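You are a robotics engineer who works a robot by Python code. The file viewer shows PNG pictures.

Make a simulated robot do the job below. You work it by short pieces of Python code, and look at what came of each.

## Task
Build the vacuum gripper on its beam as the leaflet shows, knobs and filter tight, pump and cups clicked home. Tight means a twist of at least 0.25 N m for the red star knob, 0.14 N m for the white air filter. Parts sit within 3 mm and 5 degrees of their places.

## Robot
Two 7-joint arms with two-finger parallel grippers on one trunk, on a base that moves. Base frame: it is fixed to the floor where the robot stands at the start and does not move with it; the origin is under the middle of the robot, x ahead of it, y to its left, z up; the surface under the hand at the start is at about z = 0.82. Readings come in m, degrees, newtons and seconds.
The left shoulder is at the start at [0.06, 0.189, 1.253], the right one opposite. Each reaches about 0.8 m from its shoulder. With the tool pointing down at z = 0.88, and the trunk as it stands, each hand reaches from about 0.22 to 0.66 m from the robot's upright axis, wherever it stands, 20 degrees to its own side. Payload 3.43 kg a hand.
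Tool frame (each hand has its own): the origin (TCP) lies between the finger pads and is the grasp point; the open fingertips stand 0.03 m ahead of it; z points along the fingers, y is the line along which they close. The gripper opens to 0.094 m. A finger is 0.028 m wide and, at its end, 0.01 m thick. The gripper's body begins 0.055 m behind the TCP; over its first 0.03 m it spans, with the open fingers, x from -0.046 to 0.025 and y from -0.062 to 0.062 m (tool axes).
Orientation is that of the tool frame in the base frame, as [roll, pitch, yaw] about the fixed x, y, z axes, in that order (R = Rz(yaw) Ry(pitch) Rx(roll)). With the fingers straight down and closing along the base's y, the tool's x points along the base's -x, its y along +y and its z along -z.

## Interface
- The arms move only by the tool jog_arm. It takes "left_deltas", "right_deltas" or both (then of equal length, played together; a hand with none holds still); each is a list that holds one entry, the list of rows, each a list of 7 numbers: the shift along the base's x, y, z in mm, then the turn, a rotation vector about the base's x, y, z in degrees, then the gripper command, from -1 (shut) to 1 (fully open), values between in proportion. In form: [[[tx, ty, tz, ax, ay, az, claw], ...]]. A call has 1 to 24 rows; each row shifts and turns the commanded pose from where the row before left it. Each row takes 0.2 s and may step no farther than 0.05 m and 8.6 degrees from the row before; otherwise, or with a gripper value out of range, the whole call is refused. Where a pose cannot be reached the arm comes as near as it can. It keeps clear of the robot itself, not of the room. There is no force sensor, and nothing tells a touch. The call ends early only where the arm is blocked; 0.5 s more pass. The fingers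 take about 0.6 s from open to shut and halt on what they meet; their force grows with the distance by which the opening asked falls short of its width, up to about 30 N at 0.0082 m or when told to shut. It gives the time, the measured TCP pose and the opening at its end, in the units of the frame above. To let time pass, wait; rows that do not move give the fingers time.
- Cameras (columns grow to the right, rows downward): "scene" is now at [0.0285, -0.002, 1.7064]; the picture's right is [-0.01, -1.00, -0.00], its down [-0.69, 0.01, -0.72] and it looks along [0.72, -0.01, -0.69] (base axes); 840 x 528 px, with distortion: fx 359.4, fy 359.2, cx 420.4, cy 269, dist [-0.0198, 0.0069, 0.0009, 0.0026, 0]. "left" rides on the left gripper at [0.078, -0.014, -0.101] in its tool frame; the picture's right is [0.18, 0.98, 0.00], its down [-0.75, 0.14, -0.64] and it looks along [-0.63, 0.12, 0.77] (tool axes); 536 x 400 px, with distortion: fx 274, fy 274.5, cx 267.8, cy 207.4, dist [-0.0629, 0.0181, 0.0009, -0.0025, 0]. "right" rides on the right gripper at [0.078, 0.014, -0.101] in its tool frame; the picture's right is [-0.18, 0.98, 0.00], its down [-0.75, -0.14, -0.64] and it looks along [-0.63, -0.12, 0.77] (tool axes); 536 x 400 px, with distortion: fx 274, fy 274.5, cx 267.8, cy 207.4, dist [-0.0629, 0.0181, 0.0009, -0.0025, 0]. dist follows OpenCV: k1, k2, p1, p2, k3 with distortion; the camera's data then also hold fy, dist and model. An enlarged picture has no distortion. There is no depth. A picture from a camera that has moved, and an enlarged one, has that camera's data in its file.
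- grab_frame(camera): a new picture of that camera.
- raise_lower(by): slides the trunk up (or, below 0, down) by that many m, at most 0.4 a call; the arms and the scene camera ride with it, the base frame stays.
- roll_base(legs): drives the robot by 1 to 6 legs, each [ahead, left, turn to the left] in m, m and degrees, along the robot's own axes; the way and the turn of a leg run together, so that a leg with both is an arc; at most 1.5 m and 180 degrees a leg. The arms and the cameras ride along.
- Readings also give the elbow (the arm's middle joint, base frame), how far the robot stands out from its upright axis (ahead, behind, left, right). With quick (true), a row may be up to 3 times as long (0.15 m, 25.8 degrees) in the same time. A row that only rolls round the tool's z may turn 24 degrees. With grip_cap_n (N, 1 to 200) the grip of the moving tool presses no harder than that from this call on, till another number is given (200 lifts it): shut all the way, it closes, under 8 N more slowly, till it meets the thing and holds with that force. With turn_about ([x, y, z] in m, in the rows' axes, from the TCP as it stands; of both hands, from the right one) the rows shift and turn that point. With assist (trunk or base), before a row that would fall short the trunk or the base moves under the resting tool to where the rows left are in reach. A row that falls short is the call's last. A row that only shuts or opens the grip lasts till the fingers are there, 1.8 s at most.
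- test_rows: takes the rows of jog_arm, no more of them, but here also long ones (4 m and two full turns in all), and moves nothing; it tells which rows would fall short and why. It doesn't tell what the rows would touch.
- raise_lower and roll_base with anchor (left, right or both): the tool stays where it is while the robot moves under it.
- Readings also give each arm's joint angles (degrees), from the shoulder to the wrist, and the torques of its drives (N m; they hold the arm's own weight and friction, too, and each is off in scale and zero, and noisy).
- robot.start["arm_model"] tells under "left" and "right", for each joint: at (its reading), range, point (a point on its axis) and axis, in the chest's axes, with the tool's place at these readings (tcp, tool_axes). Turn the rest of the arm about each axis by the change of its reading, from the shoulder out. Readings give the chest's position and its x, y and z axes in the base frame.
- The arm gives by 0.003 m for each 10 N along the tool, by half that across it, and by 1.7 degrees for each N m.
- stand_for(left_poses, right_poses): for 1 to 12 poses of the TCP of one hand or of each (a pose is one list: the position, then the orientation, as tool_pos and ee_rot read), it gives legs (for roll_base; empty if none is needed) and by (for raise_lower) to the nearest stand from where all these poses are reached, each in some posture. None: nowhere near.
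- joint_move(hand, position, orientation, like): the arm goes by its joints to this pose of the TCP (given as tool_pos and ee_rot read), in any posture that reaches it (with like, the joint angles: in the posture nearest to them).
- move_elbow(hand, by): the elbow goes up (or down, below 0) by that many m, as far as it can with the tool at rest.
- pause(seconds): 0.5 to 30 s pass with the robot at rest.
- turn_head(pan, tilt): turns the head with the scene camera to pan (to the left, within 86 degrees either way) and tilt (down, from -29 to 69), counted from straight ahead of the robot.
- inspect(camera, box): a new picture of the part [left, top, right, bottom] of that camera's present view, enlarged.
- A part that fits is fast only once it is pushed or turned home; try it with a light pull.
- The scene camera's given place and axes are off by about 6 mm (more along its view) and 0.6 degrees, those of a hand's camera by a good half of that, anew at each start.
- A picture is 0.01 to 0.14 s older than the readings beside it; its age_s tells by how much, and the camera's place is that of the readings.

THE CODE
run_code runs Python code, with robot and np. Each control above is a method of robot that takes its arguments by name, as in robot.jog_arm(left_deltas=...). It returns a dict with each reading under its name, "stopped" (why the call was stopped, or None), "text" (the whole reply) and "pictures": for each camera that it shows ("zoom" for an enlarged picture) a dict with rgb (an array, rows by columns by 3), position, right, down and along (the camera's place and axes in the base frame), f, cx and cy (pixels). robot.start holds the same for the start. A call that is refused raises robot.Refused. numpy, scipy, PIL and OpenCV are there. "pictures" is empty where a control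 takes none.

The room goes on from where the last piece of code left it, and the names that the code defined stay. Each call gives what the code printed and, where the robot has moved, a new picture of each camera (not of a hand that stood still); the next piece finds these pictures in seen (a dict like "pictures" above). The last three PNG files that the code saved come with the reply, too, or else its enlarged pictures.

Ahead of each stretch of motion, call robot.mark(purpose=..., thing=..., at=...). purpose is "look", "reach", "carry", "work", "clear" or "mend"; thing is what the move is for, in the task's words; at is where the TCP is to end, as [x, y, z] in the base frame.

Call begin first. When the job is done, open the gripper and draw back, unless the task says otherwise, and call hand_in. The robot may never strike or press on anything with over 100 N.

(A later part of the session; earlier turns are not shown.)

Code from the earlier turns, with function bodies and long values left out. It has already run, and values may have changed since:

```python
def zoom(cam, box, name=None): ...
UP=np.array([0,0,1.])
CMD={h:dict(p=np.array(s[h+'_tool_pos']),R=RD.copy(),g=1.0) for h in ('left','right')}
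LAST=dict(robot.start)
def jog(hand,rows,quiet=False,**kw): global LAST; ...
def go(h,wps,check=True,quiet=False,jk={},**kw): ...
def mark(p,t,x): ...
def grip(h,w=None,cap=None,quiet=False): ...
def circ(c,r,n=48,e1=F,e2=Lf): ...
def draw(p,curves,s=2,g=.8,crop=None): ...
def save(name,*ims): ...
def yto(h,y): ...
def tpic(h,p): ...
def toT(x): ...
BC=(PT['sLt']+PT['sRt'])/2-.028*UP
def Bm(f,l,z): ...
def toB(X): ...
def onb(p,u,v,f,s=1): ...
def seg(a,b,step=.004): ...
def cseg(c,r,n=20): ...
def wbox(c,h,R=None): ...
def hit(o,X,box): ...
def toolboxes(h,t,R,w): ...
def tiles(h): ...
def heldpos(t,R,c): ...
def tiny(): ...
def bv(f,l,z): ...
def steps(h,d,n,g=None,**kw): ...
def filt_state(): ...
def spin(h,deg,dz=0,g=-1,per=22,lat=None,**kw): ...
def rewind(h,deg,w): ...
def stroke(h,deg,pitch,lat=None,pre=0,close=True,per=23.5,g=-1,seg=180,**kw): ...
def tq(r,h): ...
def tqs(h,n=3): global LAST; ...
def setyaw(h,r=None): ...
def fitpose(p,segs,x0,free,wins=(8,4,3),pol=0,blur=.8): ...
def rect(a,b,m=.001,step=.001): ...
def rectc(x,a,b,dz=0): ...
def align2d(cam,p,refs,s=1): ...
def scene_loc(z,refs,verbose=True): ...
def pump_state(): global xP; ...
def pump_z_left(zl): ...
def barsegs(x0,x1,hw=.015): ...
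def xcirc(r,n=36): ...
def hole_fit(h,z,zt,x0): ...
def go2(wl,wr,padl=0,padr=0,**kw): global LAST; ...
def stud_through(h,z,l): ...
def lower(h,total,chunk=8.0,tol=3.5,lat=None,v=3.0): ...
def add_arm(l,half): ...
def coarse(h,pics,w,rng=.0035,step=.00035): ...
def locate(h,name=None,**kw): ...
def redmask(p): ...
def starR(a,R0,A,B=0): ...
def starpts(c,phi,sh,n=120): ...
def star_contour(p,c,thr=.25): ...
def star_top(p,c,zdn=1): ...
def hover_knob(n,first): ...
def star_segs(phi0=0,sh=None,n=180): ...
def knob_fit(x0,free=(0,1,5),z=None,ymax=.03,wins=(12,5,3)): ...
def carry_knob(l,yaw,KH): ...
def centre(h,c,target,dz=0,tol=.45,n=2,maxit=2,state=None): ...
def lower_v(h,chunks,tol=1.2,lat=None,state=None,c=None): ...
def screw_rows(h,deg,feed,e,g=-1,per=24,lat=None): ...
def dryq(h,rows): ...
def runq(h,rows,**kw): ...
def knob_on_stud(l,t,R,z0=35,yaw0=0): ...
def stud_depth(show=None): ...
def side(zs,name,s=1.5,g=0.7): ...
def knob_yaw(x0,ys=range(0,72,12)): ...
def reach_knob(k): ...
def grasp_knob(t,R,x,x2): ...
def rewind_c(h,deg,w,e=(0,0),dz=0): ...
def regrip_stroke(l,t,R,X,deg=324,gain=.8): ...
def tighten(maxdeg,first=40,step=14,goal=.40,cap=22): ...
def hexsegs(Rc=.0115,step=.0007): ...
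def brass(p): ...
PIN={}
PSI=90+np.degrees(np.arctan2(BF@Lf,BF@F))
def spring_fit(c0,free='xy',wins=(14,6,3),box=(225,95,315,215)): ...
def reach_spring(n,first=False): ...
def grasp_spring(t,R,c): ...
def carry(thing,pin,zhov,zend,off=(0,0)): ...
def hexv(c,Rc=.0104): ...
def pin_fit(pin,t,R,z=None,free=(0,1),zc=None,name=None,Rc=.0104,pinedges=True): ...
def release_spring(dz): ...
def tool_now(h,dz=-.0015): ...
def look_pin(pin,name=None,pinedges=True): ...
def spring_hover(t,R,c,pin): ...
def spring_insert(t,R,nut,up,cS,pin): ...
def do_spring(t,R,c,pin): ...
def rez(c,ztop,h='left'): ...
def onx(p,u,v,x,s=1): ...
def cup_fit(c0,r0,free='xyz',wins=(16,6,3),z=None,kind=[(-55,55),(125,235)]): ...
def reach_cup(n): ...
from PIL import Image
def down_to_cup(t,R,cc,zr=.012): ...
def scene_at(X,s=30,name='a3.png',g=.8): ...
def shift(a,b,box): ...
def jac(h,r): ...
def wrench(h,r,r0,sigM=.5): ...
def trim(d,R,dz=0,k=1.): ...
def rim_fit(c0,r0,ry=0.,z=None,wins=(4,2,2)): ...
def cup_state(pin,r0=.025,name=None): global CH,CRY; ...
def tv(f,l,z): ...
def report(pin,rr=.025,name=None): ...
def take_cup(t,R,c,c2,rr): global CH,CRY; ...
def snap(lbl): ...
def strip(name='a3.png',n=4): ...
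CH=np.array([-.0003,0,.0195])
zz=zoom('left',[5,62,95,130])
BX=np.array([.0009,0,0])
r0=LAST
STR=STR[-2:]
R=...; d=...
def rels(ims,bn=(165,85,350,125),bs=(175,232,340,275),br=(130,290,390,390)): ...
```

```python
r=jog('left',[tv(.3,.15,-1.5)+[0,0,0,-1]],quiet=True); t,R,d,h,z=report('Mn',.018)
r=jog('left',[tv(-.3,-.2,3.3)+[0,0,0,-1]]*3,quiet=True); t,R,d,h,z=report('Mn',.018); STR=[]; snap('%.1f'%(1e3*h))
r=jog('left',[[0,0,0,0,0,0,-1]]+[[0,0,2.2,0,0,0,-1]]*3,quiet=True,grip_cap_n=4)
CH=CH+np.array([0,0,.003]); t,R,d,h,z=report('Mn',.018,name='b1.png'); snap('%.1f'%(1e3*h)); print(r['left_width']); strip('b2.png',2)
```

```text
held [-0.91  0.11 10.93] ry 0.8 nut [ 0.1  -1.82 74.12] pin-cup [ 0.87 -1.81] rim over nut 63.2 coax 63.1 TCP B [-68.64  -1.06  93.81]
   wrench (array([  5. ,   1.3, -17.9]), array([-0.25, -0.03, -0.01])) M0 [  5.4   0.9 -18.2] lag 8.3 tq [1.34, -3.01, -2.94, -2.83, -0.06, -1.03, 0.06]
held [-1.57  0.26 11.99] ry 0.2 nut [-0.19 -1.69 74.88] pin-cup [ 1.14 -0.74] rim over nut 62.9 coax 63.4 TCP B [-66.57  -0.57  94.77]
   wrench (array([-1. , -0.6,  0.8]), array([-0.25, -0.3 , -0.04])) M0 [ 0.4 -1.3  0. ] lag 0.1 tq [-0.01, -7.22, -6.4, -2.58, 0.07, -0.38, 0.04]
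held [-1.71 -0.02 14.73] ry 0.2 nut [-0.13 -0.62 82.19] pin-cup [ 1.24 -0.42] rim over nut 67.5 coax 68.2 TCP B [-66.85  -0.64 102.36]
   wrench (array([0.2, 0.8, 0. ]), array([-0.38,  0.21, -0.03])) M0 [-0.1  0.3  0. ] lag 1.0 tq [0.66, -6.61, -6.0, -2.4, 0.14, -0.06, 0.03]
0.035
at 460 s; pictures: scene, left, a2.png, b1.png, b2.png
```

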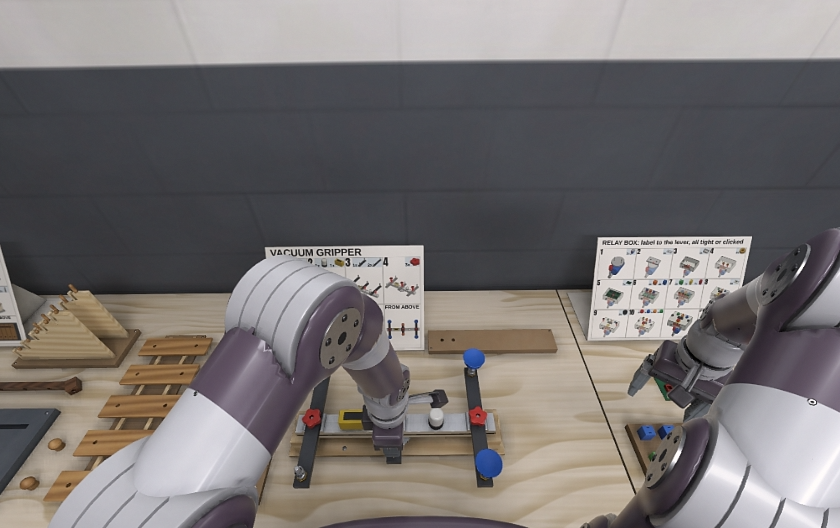

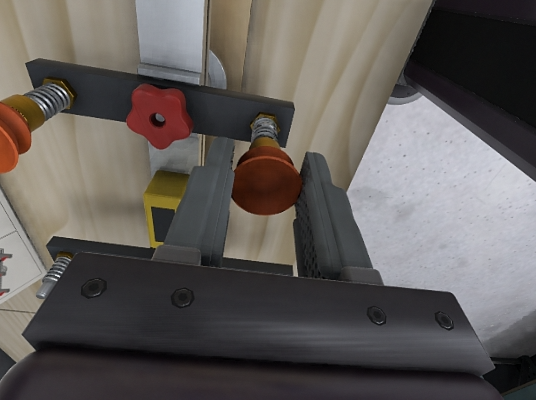

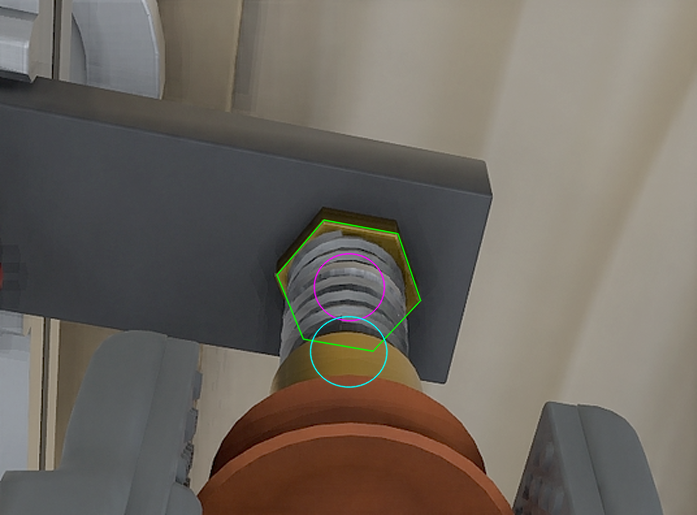

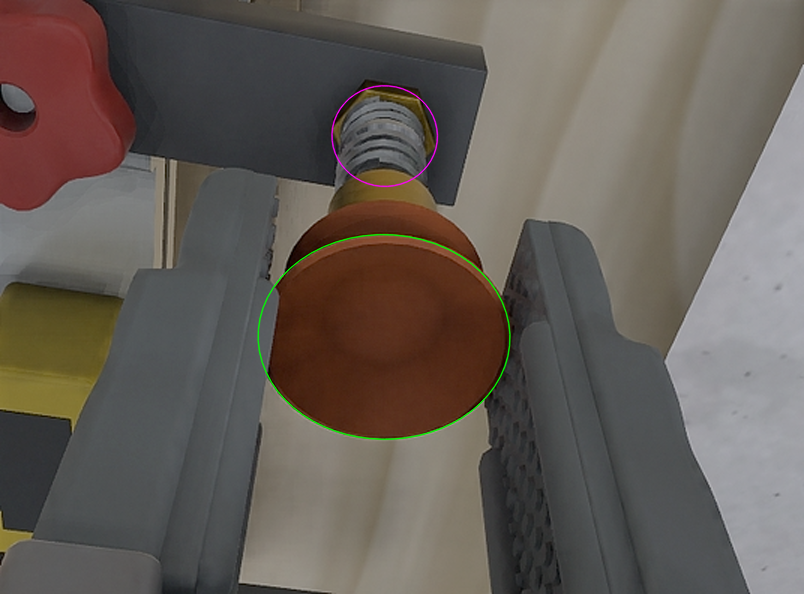

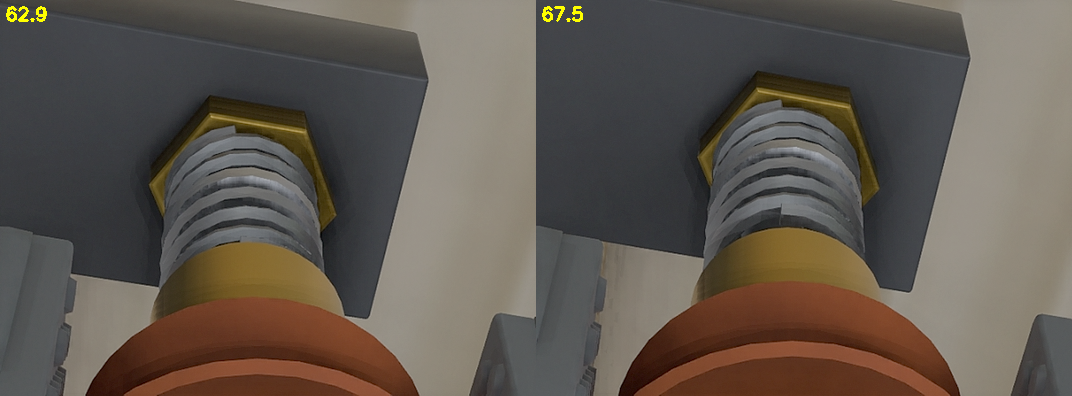

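```python
mark('work','orange cup',PIN['Mn']+UP*.077)
r=jog('left',[[0,0,0,0,0,0,-1]]+[tv(0,.05,-2.6)+[0,0,0,-1]]*3+[tv(.7,.2,-2.2)+[0,0,0,-1]]*2,quiet=True,grip_cap_n=200)
CH=np.array([-.0015,0,.0145]); t,R,d,h,z=report('Mn',.018); STR=[]; snap('%.1f'%(1e3*h))
for i in range(2):
    if abs(d[1])>.002: break
    r=jog('left',[tv(1.0,.2,-2.2)+[0,0,0,-1]],quiet=True); t,R,d,h,z=report('Mn',.018); snap('%.1f'%(1e3*h))
strip('b2.png',3); rels(STR)
```

```text
held [-1.45  0.1  14.38] ry 0.3 nut [ 0.31 -1.08 76.9 ] pin-cup [ 1.33 -0.73] rim over nut 62.5 coax 63.5 TCP B [-66.97  -1.34  96.56]
   wrench (array([  1.8,  -0.7, -13.6]), array([-0.45, -0.48, -0.07])) M0 [  4.  -2. -15.] lag 7.4 tq [0.35, -4.46, -3.49, -2.79, 0.02, -1.19, 0.01]
held [-1.17  0.11 13.97] ry 0.7 nut [ 0.29 -1.07 76.9 ] pin-cup [ 1.03 -0.68] rim over nut 62.9 coax 63.2 TCP B [-66.86  -1.3   96.57]
   wrench (array([  5. ,   1.1, -19.5]), array([-0.84, -0.33, -0.1 ])) M0 [  7.2  -0.7 -20.9] lag 9.6 tq [1.4, -3.35, -2.8, -3.16, 0.01, -1.64, -0.05]
held [-1.19  0.13 13.93] ry 0.6 nut [ 0.29 -1.03 76.81] pin-cup [ 1.1  -0.62] rim over nut 62.9 coax 63.3 TCP B [-66.59  -1.32  96.53]
   wrench (array([  8.2,   0.7, -24.6]), array([-0.44, -0.15, -0.08])) M0 [  9.3  -0.2 -25.3] lag 11.8 tq [1.6, -2.35, -2.33, -3.9, -0.13, -1.92, -0.01]
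nut [0.11 0.23] stem [0.27 0.1 ] rim [0.21 0.15] stem-nut [ 0.16 -0.13]
nut [0.6  0.55] stem [0.67 0.53] rim [0.45 0.67] stem-nut [ 0.07 -0.02]
at 462 s; pictures: scene, right, left, b2.png
```

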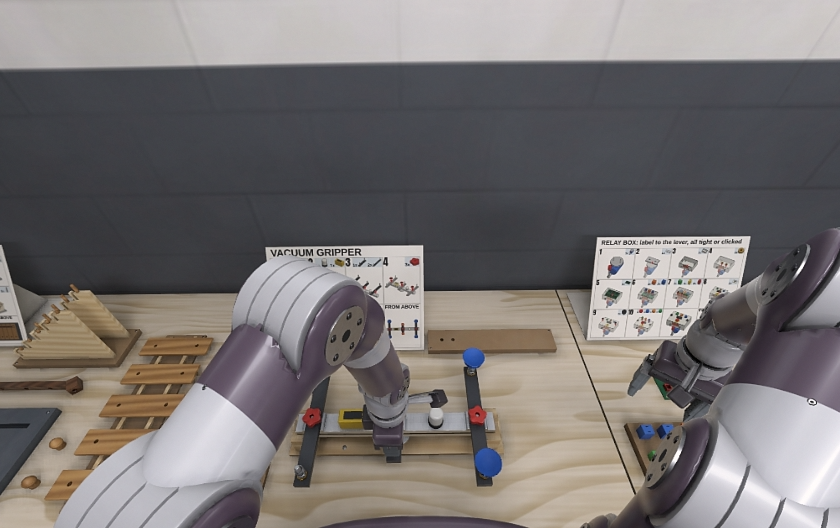

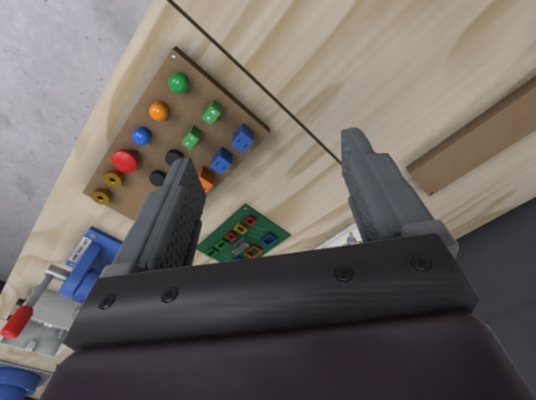

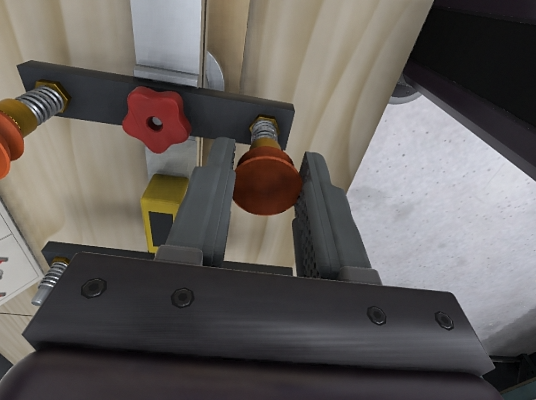

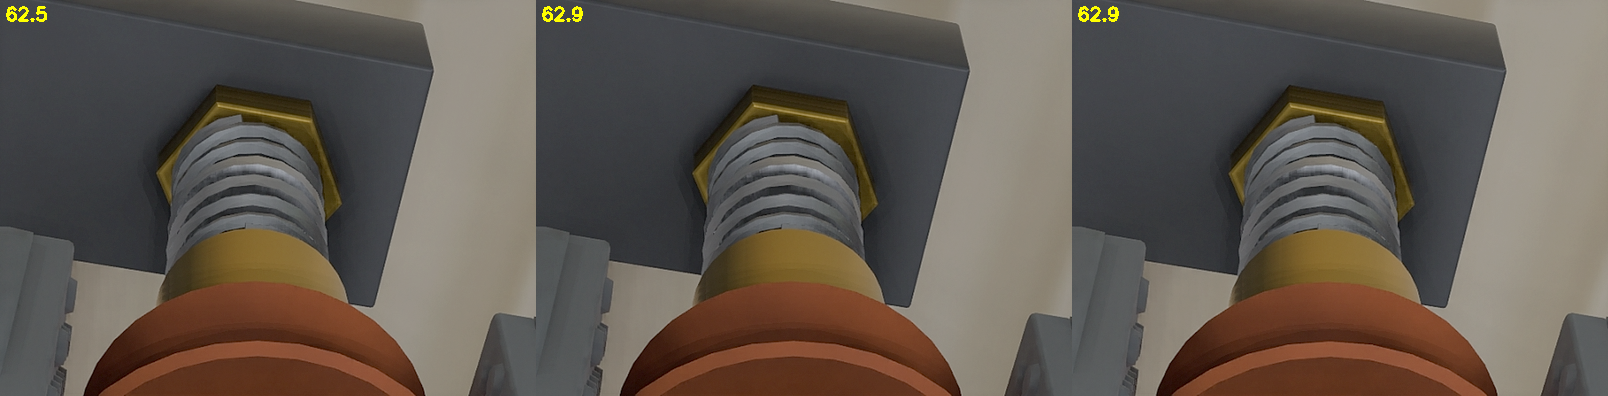

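```python
r=jog('left',[tv(.9,.2,-2.6)+[0,0,0,-1]],quiet=True); t,R,d,h,z=report('Mn',.018); snap('%.1f'%(1e3*h))
r=jog('left',[tv(-1.05,-.25,3.35)+[0,0,0,-1]]*4,quiet=True); t,R,d,h,z=report('Mn',.018); snap('%.1f'%(1e3*h))
strip('b2.png',3); rels(STR)
```

```text
held [-1.19  0.11 12.07] ry 0.5 nut [ 0.33 -0.7  74.86] pin-cup [ 1.16 -0.48] rim over nut 62.8 coax 63.4 TCP B [-67.07   0.22  94.42]
   wrench (array([  9.1,   0.7, -26.3]), array([-0.21, -0.11, -0.02])) M0 [  9.7   0.2 -26.7] lag 12.0 tq [1.7, -1.8, -2.11, -3.93, -0.17, -1.9, 0.06]
held [-1.18  0.08 11.42] ry 0.5 nut [ 0.09 -0.35 74.86] pin-cup [0.88 0.04] rim over nut 63.4 coax 63.4 TCP B [-65.96  -0.99  94.94]
   wrench (array([ 0.8, -0.1,  3.5]), array([-0.04,  0.11, -0.02])) M0 [ 0.5 -0.1  3.7] lag 0.0 tq [0.36, -7.71, -7.29, -3.09, 0.03, -0.18, 0.06]
nut [0.11 0.23] stem [0.27 0.1 ] rim [0.21 0.15] stem-nut [ 0.16 -0.13]
nut [0.6  0.55] stem [0.67 0.53] rim [0.45 0.67] stem-nut [ 0.07 -0.02]
nut [3.28 7.69] stem [2.84 9.56] rim [ 1.67 12.11] stem-nut [-0.44  1.87]
Traceback (most recent call last):
  File "code174", line 3, in <module>
    strip('b2.png',3); rels(STR)
                       ~~~~^^^^^
  File "code171", line 8, in rels
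    a,b=dict(rgb=ims[0]),dict(rgb=im); n_,s_,r_=shift(a,b,bn),shift(a,b,bs),shift(a,b,br); print('nut',n_,'stem',s_,'rim',r_,'stem-nut',s_-n_)
                                                ~~~~~^^^^^^^^
  File "code136", line 6, in shift
    M=np.eye(2,3,dtype='f4'); _,M=cv2.findTransformECC(A,B,M,cv2.MOTION_TRANSLATION); return M[:,2].round(2)
                                  ~~~~~~~~~~~~~~~~~~~~^^^^^^^^^^^^^^^^^^^^^^^^^^^^^^
cv2.error: OpenCV(4.12.0) /io/opencv/modules/video/src/ecc.cpp:589: error: (-7:Iterations do not converge) The algorithm stopped before its convergence. The correlation is going to be minimized. Images may be uncorrelated or non-overlapped in function 'findTransformECC'
at 464 s; pictures: scene, right, b2.png
```

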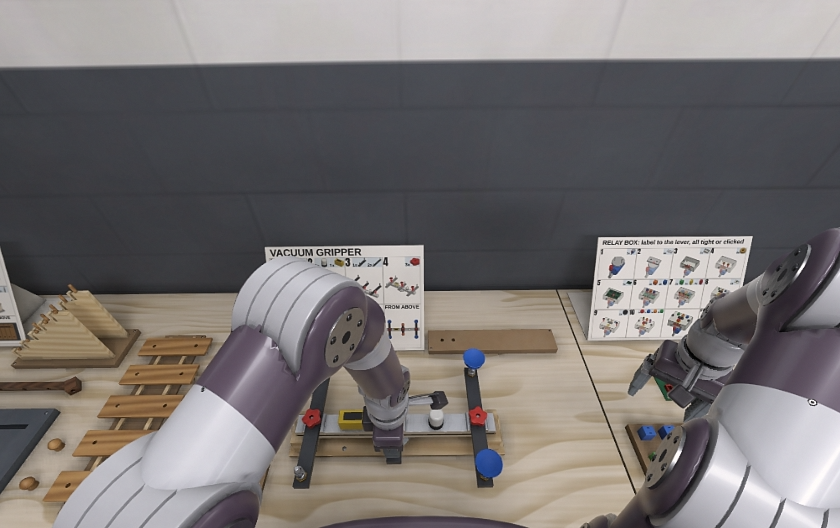

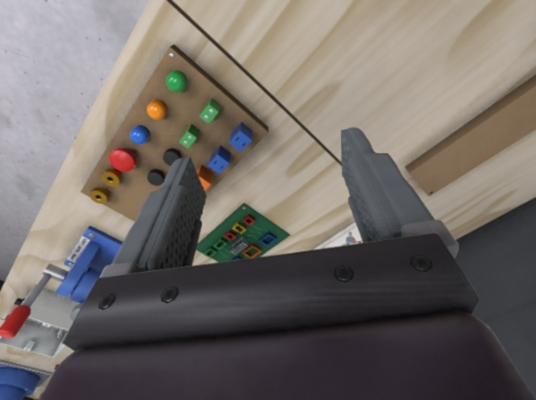

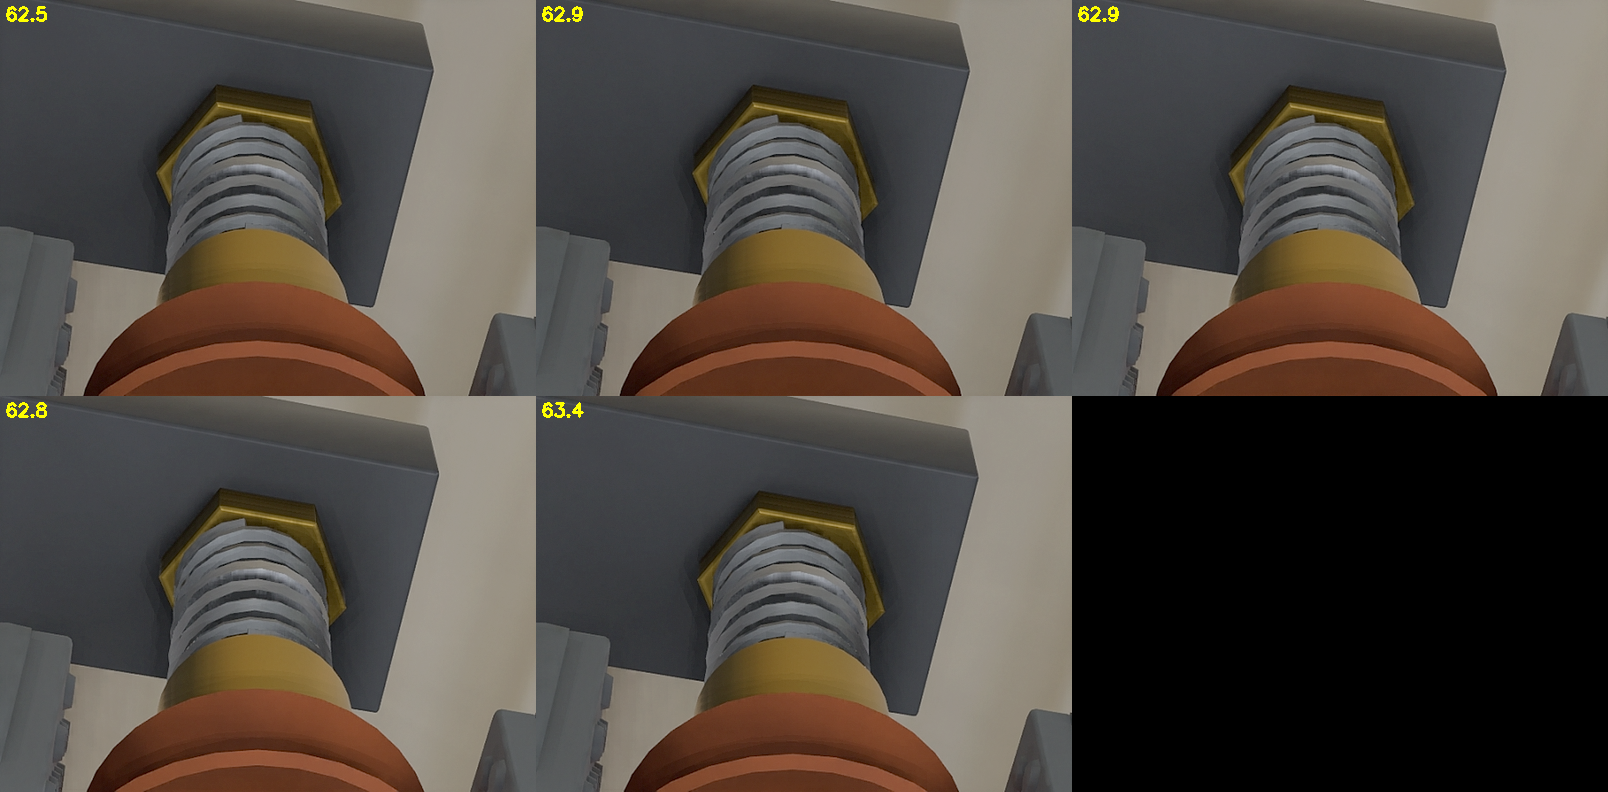

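```python
STR=STR[-1:]
for i in range(3):
    r=jog('left',[[0,0,.9,0,0,0,-1]],quiet=True); t,R,d,h,z=report('Mn',.018); snap('%.1f'%(1e3*h))
    if h+(d[0]-BX[0])/.445>.0648: break
strip('b2.png',2)
```

```text
held [-1.17  0.08 11.4 ] ry 0.5 nut [ 0.01 -0.35 79.52] pin-cup [ 0.9  -0.19] rim over nut 68.1 coax 68.1 TCP B [-65.76  -0.21  99.76]
   wrench (array([0.9, 0.3, 0.2]), array([-0.03,  0.27, -0.01])) M0 [0.  0.6 0.6] lag 4.0 tq [0.53, -6.46, -6.4, -2.57, 0.05, -0.01, 0.07]
at 464 s; pictures: scene, left, b2.png
```

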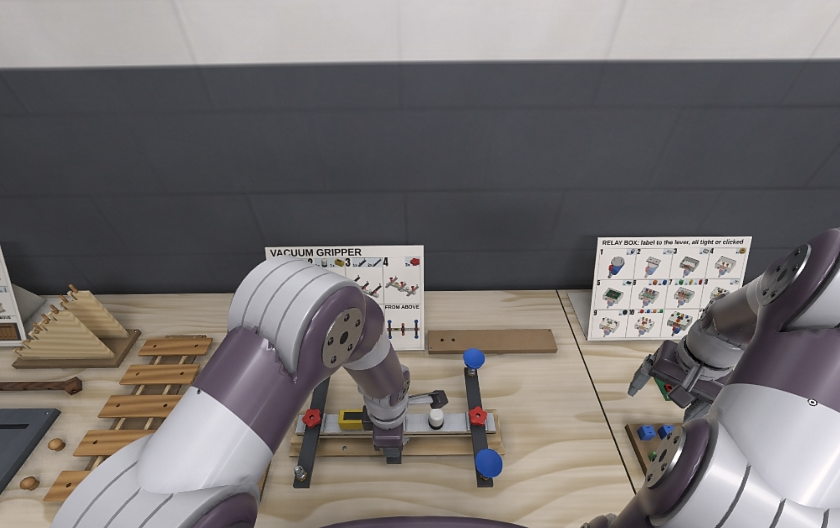

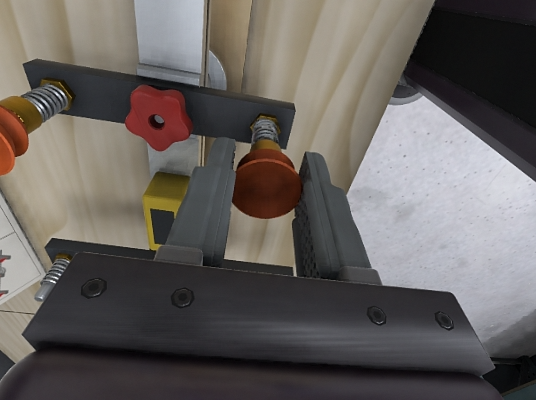

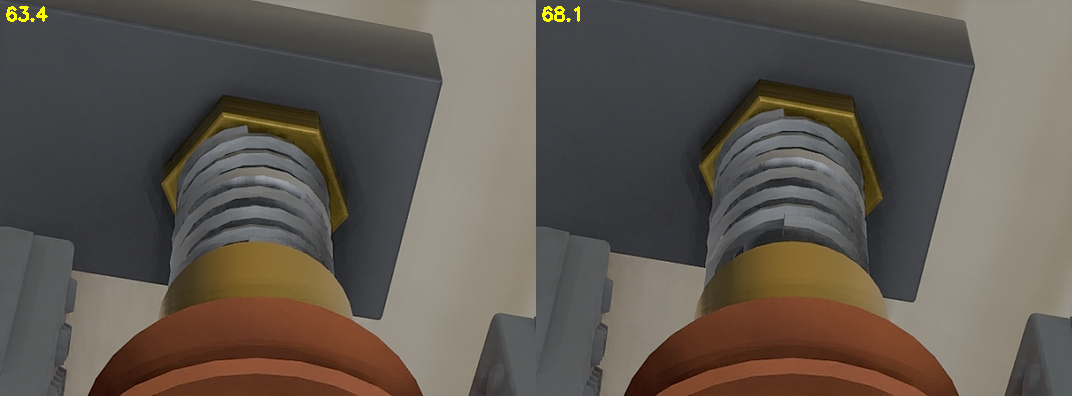

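```python
r=jog('left',[tv(.05,.05,-2.6)+[0,0,0,-1],tv(.3,.15,-2.6)+[0,0,0,-1],tv(.5,.15,-2.4)+[0,0,0,-1]],quiet=True)
t,R,d,h,z=report('Mn',.018); STR=[]; snap('%.1f'%(1e3*h))
r=jog('left',[tv(-.4,-.15,2.2)+[0,0,0,-1]]*2,quiet=True)
r=jog('left',[[0,0,0,0,0,0,-1]]+[[0,0,2.,0,0,0,-1]]*3,quiet=True,grip_cap_n=2)
CH=CH+np.array([0,0,.0035]); t,R,d,h,z=report('Mn',.018,name='b1.png'); snap('%.1f'%(1e3*h)); print(r['left_width']); strip('b2.png',2)
```

```text
held [-1.17  0.09 11.4 ] ry 0.4 nut [-0.03 -0.29 75.02] pin-cup [ 0.87 -0.35] rim over nut 63.6 coax 63.6 TCP B [-67.12  -0.45  95.13]
   wrench (array([-2.7,  2.9, -7.2]), array([-0.86, -0.51, -0.05])) M0 [ 0.1  0.8 -9. ] lag 5.0 tq [0.82, -4.9, -3.28, -0.83, 0.13, -0.25, 0.0]
held [-1.4   0.07 15.97] ry 0.1 nut [-0.78  0.07 79.99] pin-cup [0.6  0.29] rim over nut 64.0 coax 63.4 TCP B [-66.69  -1.11 100.39]
   wrench (array([-1.3,  0.1,  1.7]), array([-0.31,  0.33, -0.04])) M0 [-2.1 -0.1  2. ] lag 0.7 tq [0.27, -6.56, -6.0, -1.94, 0.19, 0.3, 0.02]
0.0355
at 467 s; pictures: scene, a2.png, b1.png, b2.png
```

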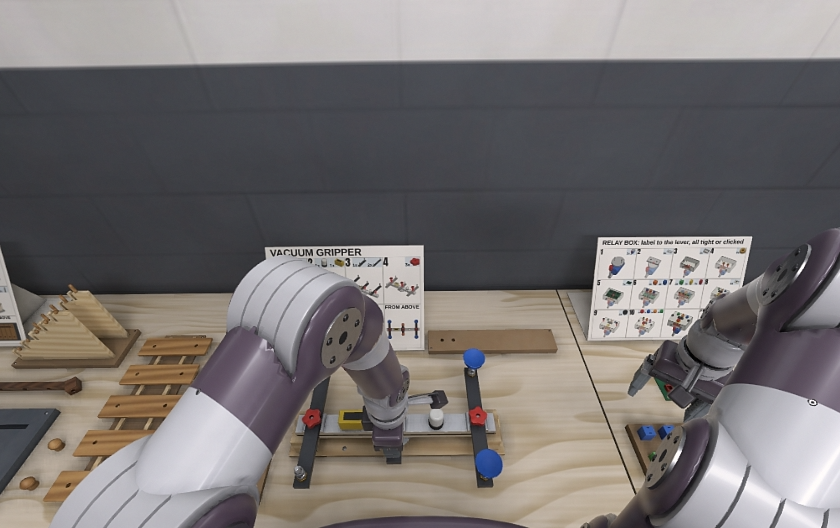

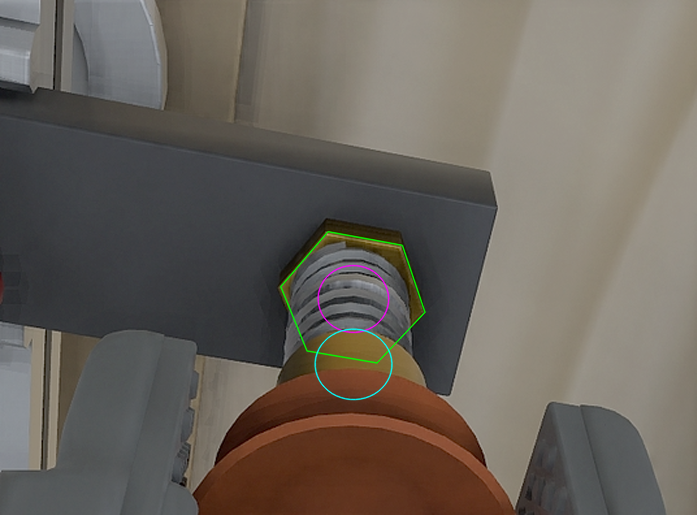

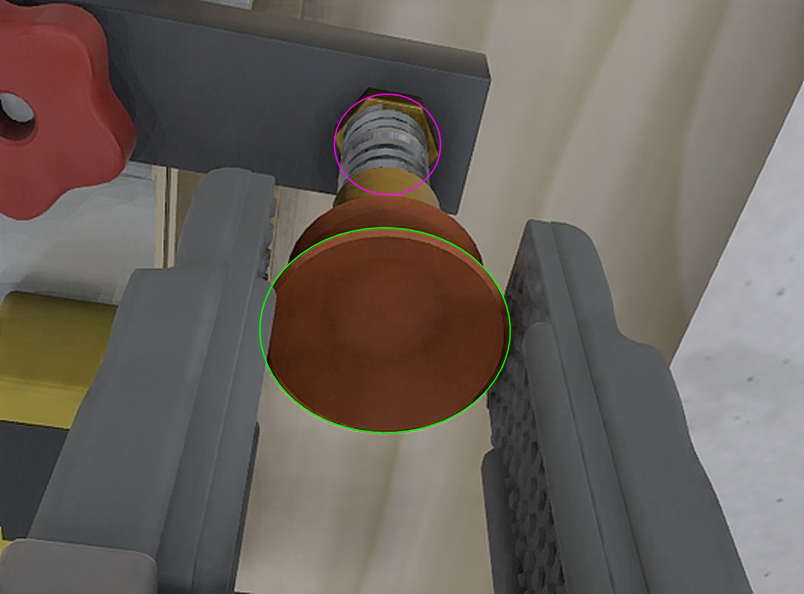

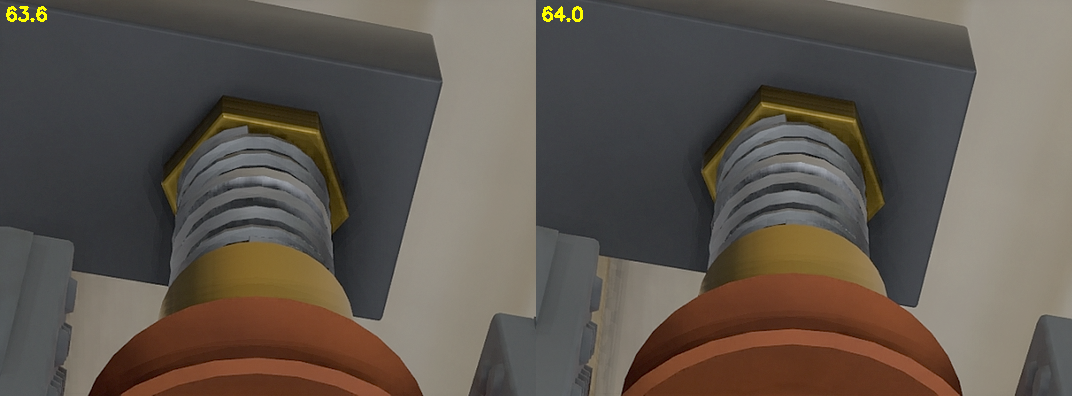

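```python
STR=STR[-1:]
r=jog('left',[tv(1.3,0,1.6)+[0,0,0,-1],[0,0,1.,0,0,0,-1]],quiet=True)
CH=CH+np.array([0,0,.002]); t,R,d,h,z=report('Mn',.018); snap('%.1f'%(1e3*h)); print(r['left_width']); strip('b2.png',2)
```

```text
held [-1.39  0.07 18.12] ry 0.3 nut [-0.47 -0.24 81.57] pin-cup [ 0.82 -0.07] rim over nut 63.5 coax 63.3 TCP B [-66.04  -1.08 101.62]
   wrench (array([ 2.8, -0.4,  1.6]), array([-0.12,  0.49, -0.04])) M0 [ 1.3 -0.   2.4] lag -1.0 tq [0.68, -7.16, -7.43, -3.51, 0.08, -0.25, 0.03]
0.0356
at 468 s; pictures: scene, b2.png
```

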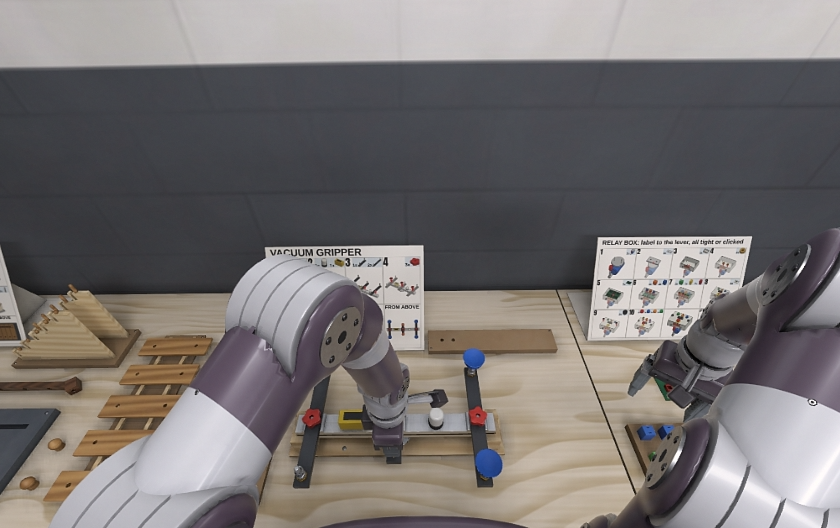

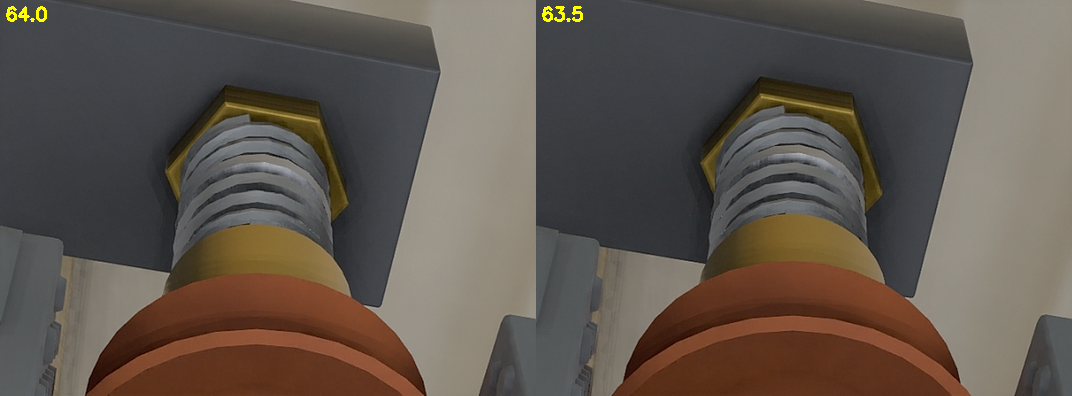

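```python
mark('clear','orange cup',CMD['left']['p']+UP*.035); r=grip('left',.047,cap=25,quiet=True)
k=PIN['Rf'].copy(); k[2]=BC[2]+.0825; p0=CMD['left']['p'].copy(); dy=yto('left',PSI)
mark('mend','blue cup',k+UP*.013)
r=go('left',[(np.r_[p0[:2],1.028],dy,None,.025),(np.r_[k[:2],1.028],dy,.061,.045),(np.r_[k[:2],1.012],dy,.061,.012)])
t,R=tool_now('left'); e=R.T@(k-t); c,c2,z=cup_fit(e,.025,kind=None); print('expected',toT(e),'found',toT(c),'by size',toT(c2)); r0=LAST
save('b1.png',draw(tpic('left',z),[circ(c2,.025)],1.3,.7))
```

```text
t 470.9 stopped None
left pos [ 0.605  -0.5356  1.0129] T [ 0.712  -0.3821  1.0129] err mm [-1.2 -2.   0.9] rot err [0.07 0.29 0.14] w 0.0603
   q [-36.1, 55.0, 18.1, 53.6, 0.2, 53.4, 126.4] tq [0.2, -12.16, -8.87, -5.86, 0.05, -0.04, 0.08]
expected [-1.2  -1.85 36.09] found [-2.2  -1.34 36.09] by size [-1.33 -1.42 34.99]
at 471 s; pictures: scene, left, b1.png
```

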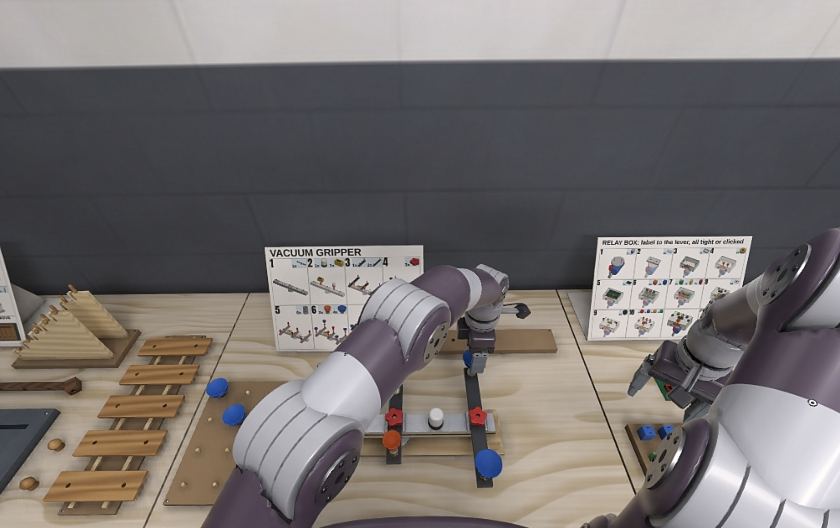

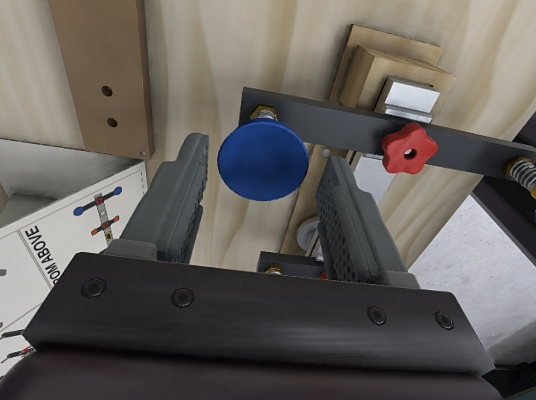

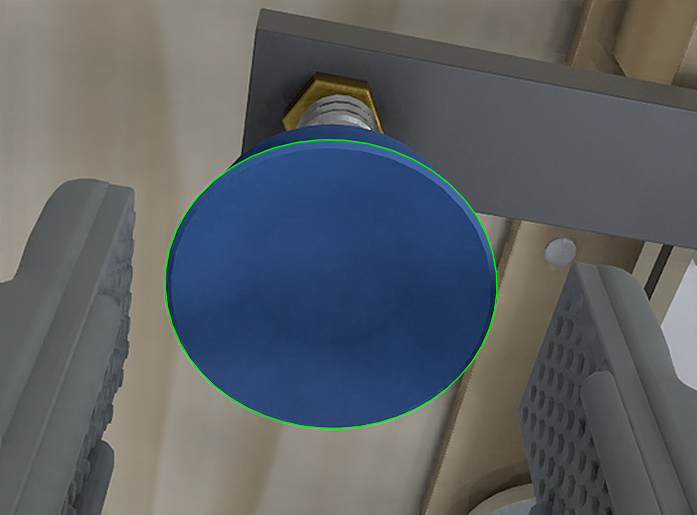

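```python
r=down_to_cup(t,R,(c+c2)/2,zr=.011); r0=LAST
t,R=tool_now('left'); c,c2,z=cup_fit(np.array([0,0,.0125]),.025,kind=None,z=zoom('left',[180,90,360,260])); print(toT(c),toT(c2))
if abs(c2[1])<.002:
    r=jog('left',[list(1e3*R@np.array([0,c2[1],0]))+[0,0,0,-1],[0,0,0,0,0,0,-1],[0,0,0,0,0,0,-1]],quiet=True,grip_cap_n=20)
    CH=c2*[1,0,1]; CRY=0.; t,R,d,h,z=report('Rf',name='b1.png'); print(r['left_width'],r0['left_joint torques'])
```

```text
t 472.1 stopped None
left pos [ 0.6059 -0.5338  0.9874] T [ 0.7124 -0.3801  0.9874] err mm [ 0.  -0.9  0.6] rot err [ 0.07  0.29 -0.17] w 0.0603
   q [-35.9, 57.7, 18.6, 52.5, 0.2, 51.3, 126.1] tq [0.36, -12.39, -8.24, -4.89, 0.1, -0.15, 0.03]
[-2.34 -0.47 12.5 ] [-2.83 -0.22 12.96]
held [-0.2   0.03 10.38] ry 0.2 nut [ 1.23 -0.47 73.23] pin-cup [ 1.32 -0.18] rim over nut 62.8 coax 63.8 TCP B [ 112.96 -178.73   92.91]
   wrench (array([-1.4, -0.8,  0.5]), array([0.22, 0.23, 0.02])) M0 [-2.5  0.1  0.8] lag 0.6 tq [-0.42, -11.95, -8.05, -4.59, 0.32, 0.32, 0.05]
0.0485 [0.36, -12.39, -8.24, -4.89, 0.1, -0.15, 0.03]
at 474 s; pictures: scene, left, a2.png, b1.png
```

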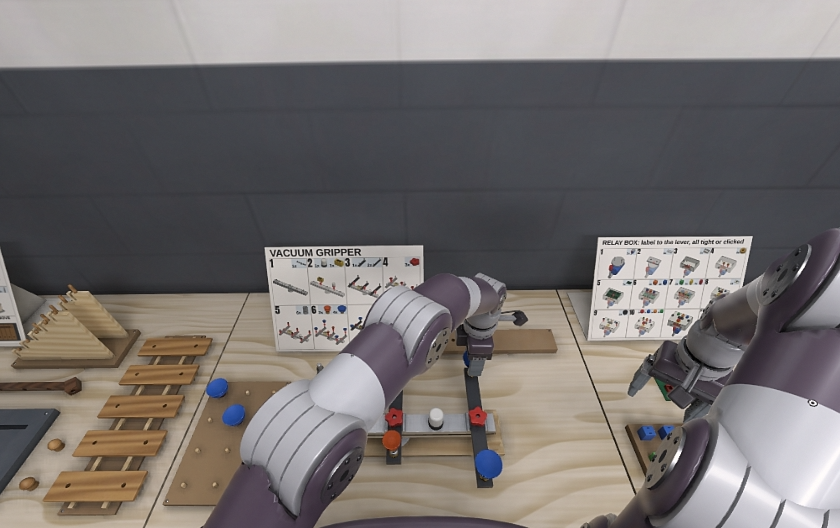

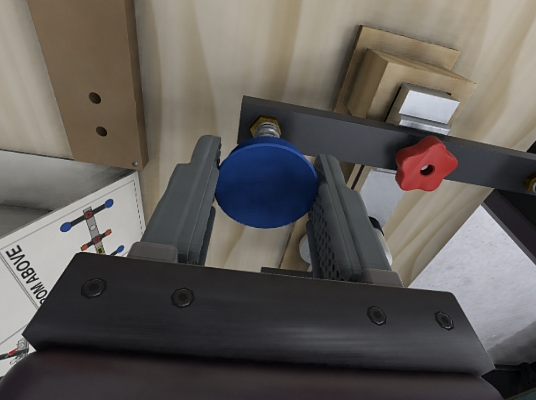

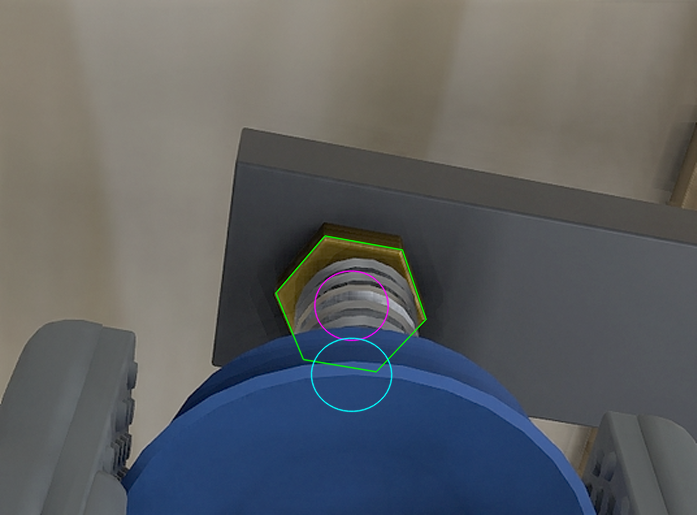

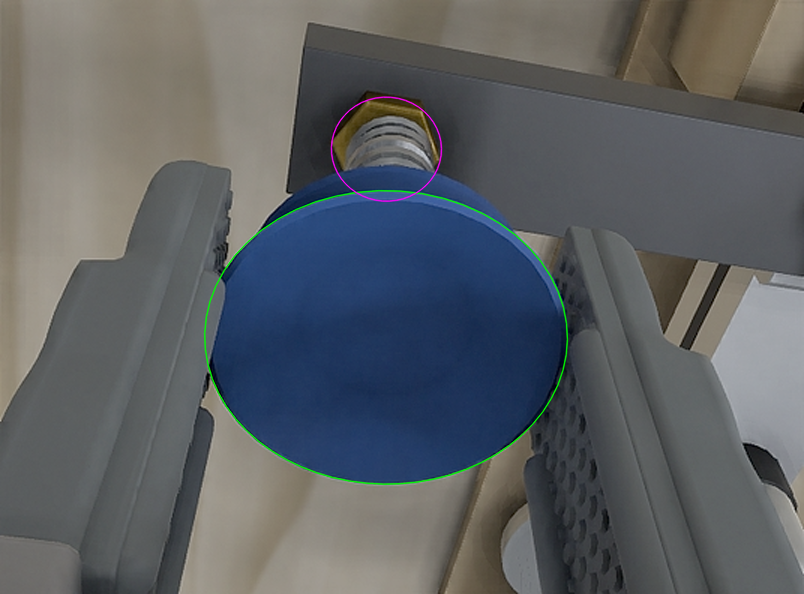

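```python
r=jog('left',[tv(-.7,.25,-2.3)+[0,0,0,-1]]*3,quiet=True)
t,R,d,h,z=report('Rf',name='b1.png')
```

```text
held [ 0.03  0.02 10.05] ry 0.4 nut [ 1.14 -0.46 73.21] pin-cup [ 1.13 -0.19] rim over nut 63.2 coax 63.7 TCP B [ 112.94 -178.65   92.83]
   wrench (array([-5.7,  2.5, -8.8]), array([-0.52, -0.48, -0.05])) M0 [-3.4  0.4 -9.5] lag 7.4 tq [-0.38, -7.1, -3.67, -0.88, 0.39, 0.34, -0.03]
at 474 s; pictures: scene, a2.png, b1.png
```

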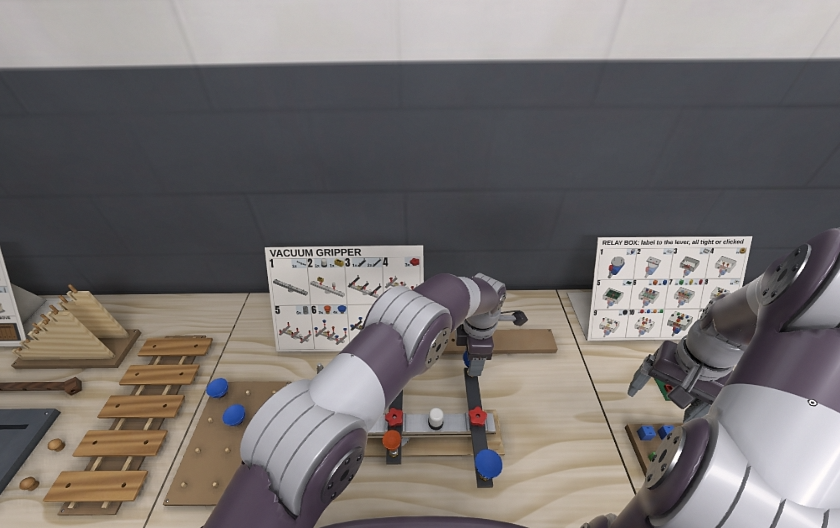

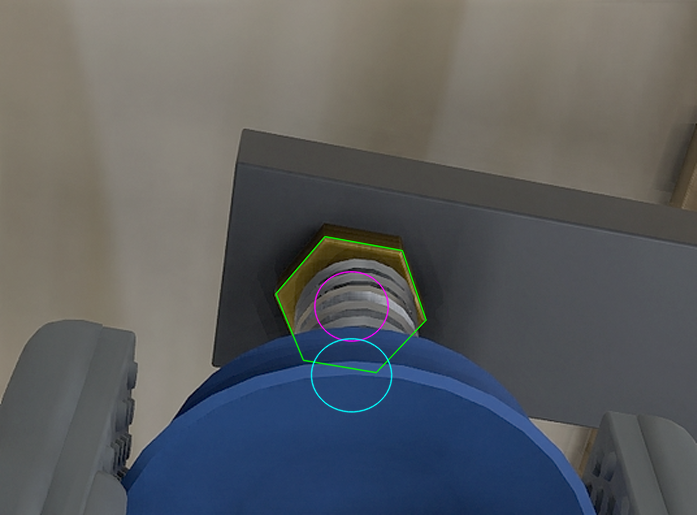

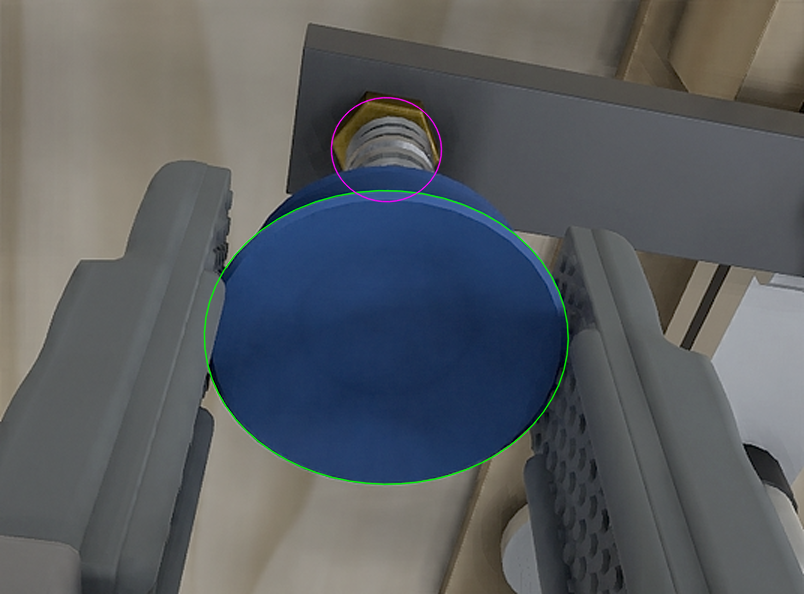

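```python
def light_pull(pin,rr,side=0.,name='b1.png'):
    global CH
    r=jog('left',[[0,0,0,0,0,0,-1]]+[tv(side/3,0,2.2)+[0,0,0,-1]]*3,quiet=True,grip_cap_n=2)
    CH=CH+np.array([0,0,.0045]); o=report(pin,rr,name=name); print('width',r['left_width']); return o
r=jog('left',[tv(-.9,.25,-2.5)+[0,0,0,-1]],quiet=True); t,R,d,h,z=report('Rf')
r=jog('left',[tv(1.05,-.33,2.8)+[0,0,0,-1]]*3,quiet=True); t,R,d,h,z=report('Rf')
t,R,d,h,z=light_pull('Rf',.025,side=.6)
```

```text
held [-0.17  0.06  9.85] ry -0.3 nut [ 0.55  0.79 72.98] pin-cup [1.03 0.16] rim over nut 63.1 coax 63.4 TCP B [ 113.17 -178.73   92.8 ]
   wrench (array([-13.5,   5.6,  -9.8]), array([-0.77, -1.26,  0.06])) M0 [ -7.9   1.9 -11.4] lag 8.9 tq [-1.42, -5.64, -1.0, 1.83, 0.57, 1.2, 0.09]
held [-0.15  0.1   9.77] ry -0.0 nut [ 0.6   0.79 73.55] pin-cup [ 0.72 -0.03] rim over nut 63.8 coax 63.4 TCP B [ 112.17 -178.47   93.65]
   wrench (array([ 1.4, -2.4,  1. ]), array([0.46, 0.81, 0.01])) M0 [-2.1 -0.1  2. ] lag 1.5 tq [-0.17, -12.16, -8.74, -5.59, 0.36, 0.31, 0.03]
held [ 0.09  0.03 13.44] ry 0.6 nut [ 1.07 -0.43 77.4 ] pin-cup [ 0.69 -0.44] rim over nut 64.0 coax 63.5 TCP B [ 112.97 -178.96   97.64]
   wrench (array([ 4.6, -3.2,  3.2]), array([0.68, 0.79, 0.02])) M0 [ 0.9 -0.2  4.3] lag -0.1 tq [0.43, -13.93, -10.51, -7.12, 0.02, -0.18, 0.05]
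width 0.0499
at 477 s; pictures: scene, left, a2.png, b1.png
```

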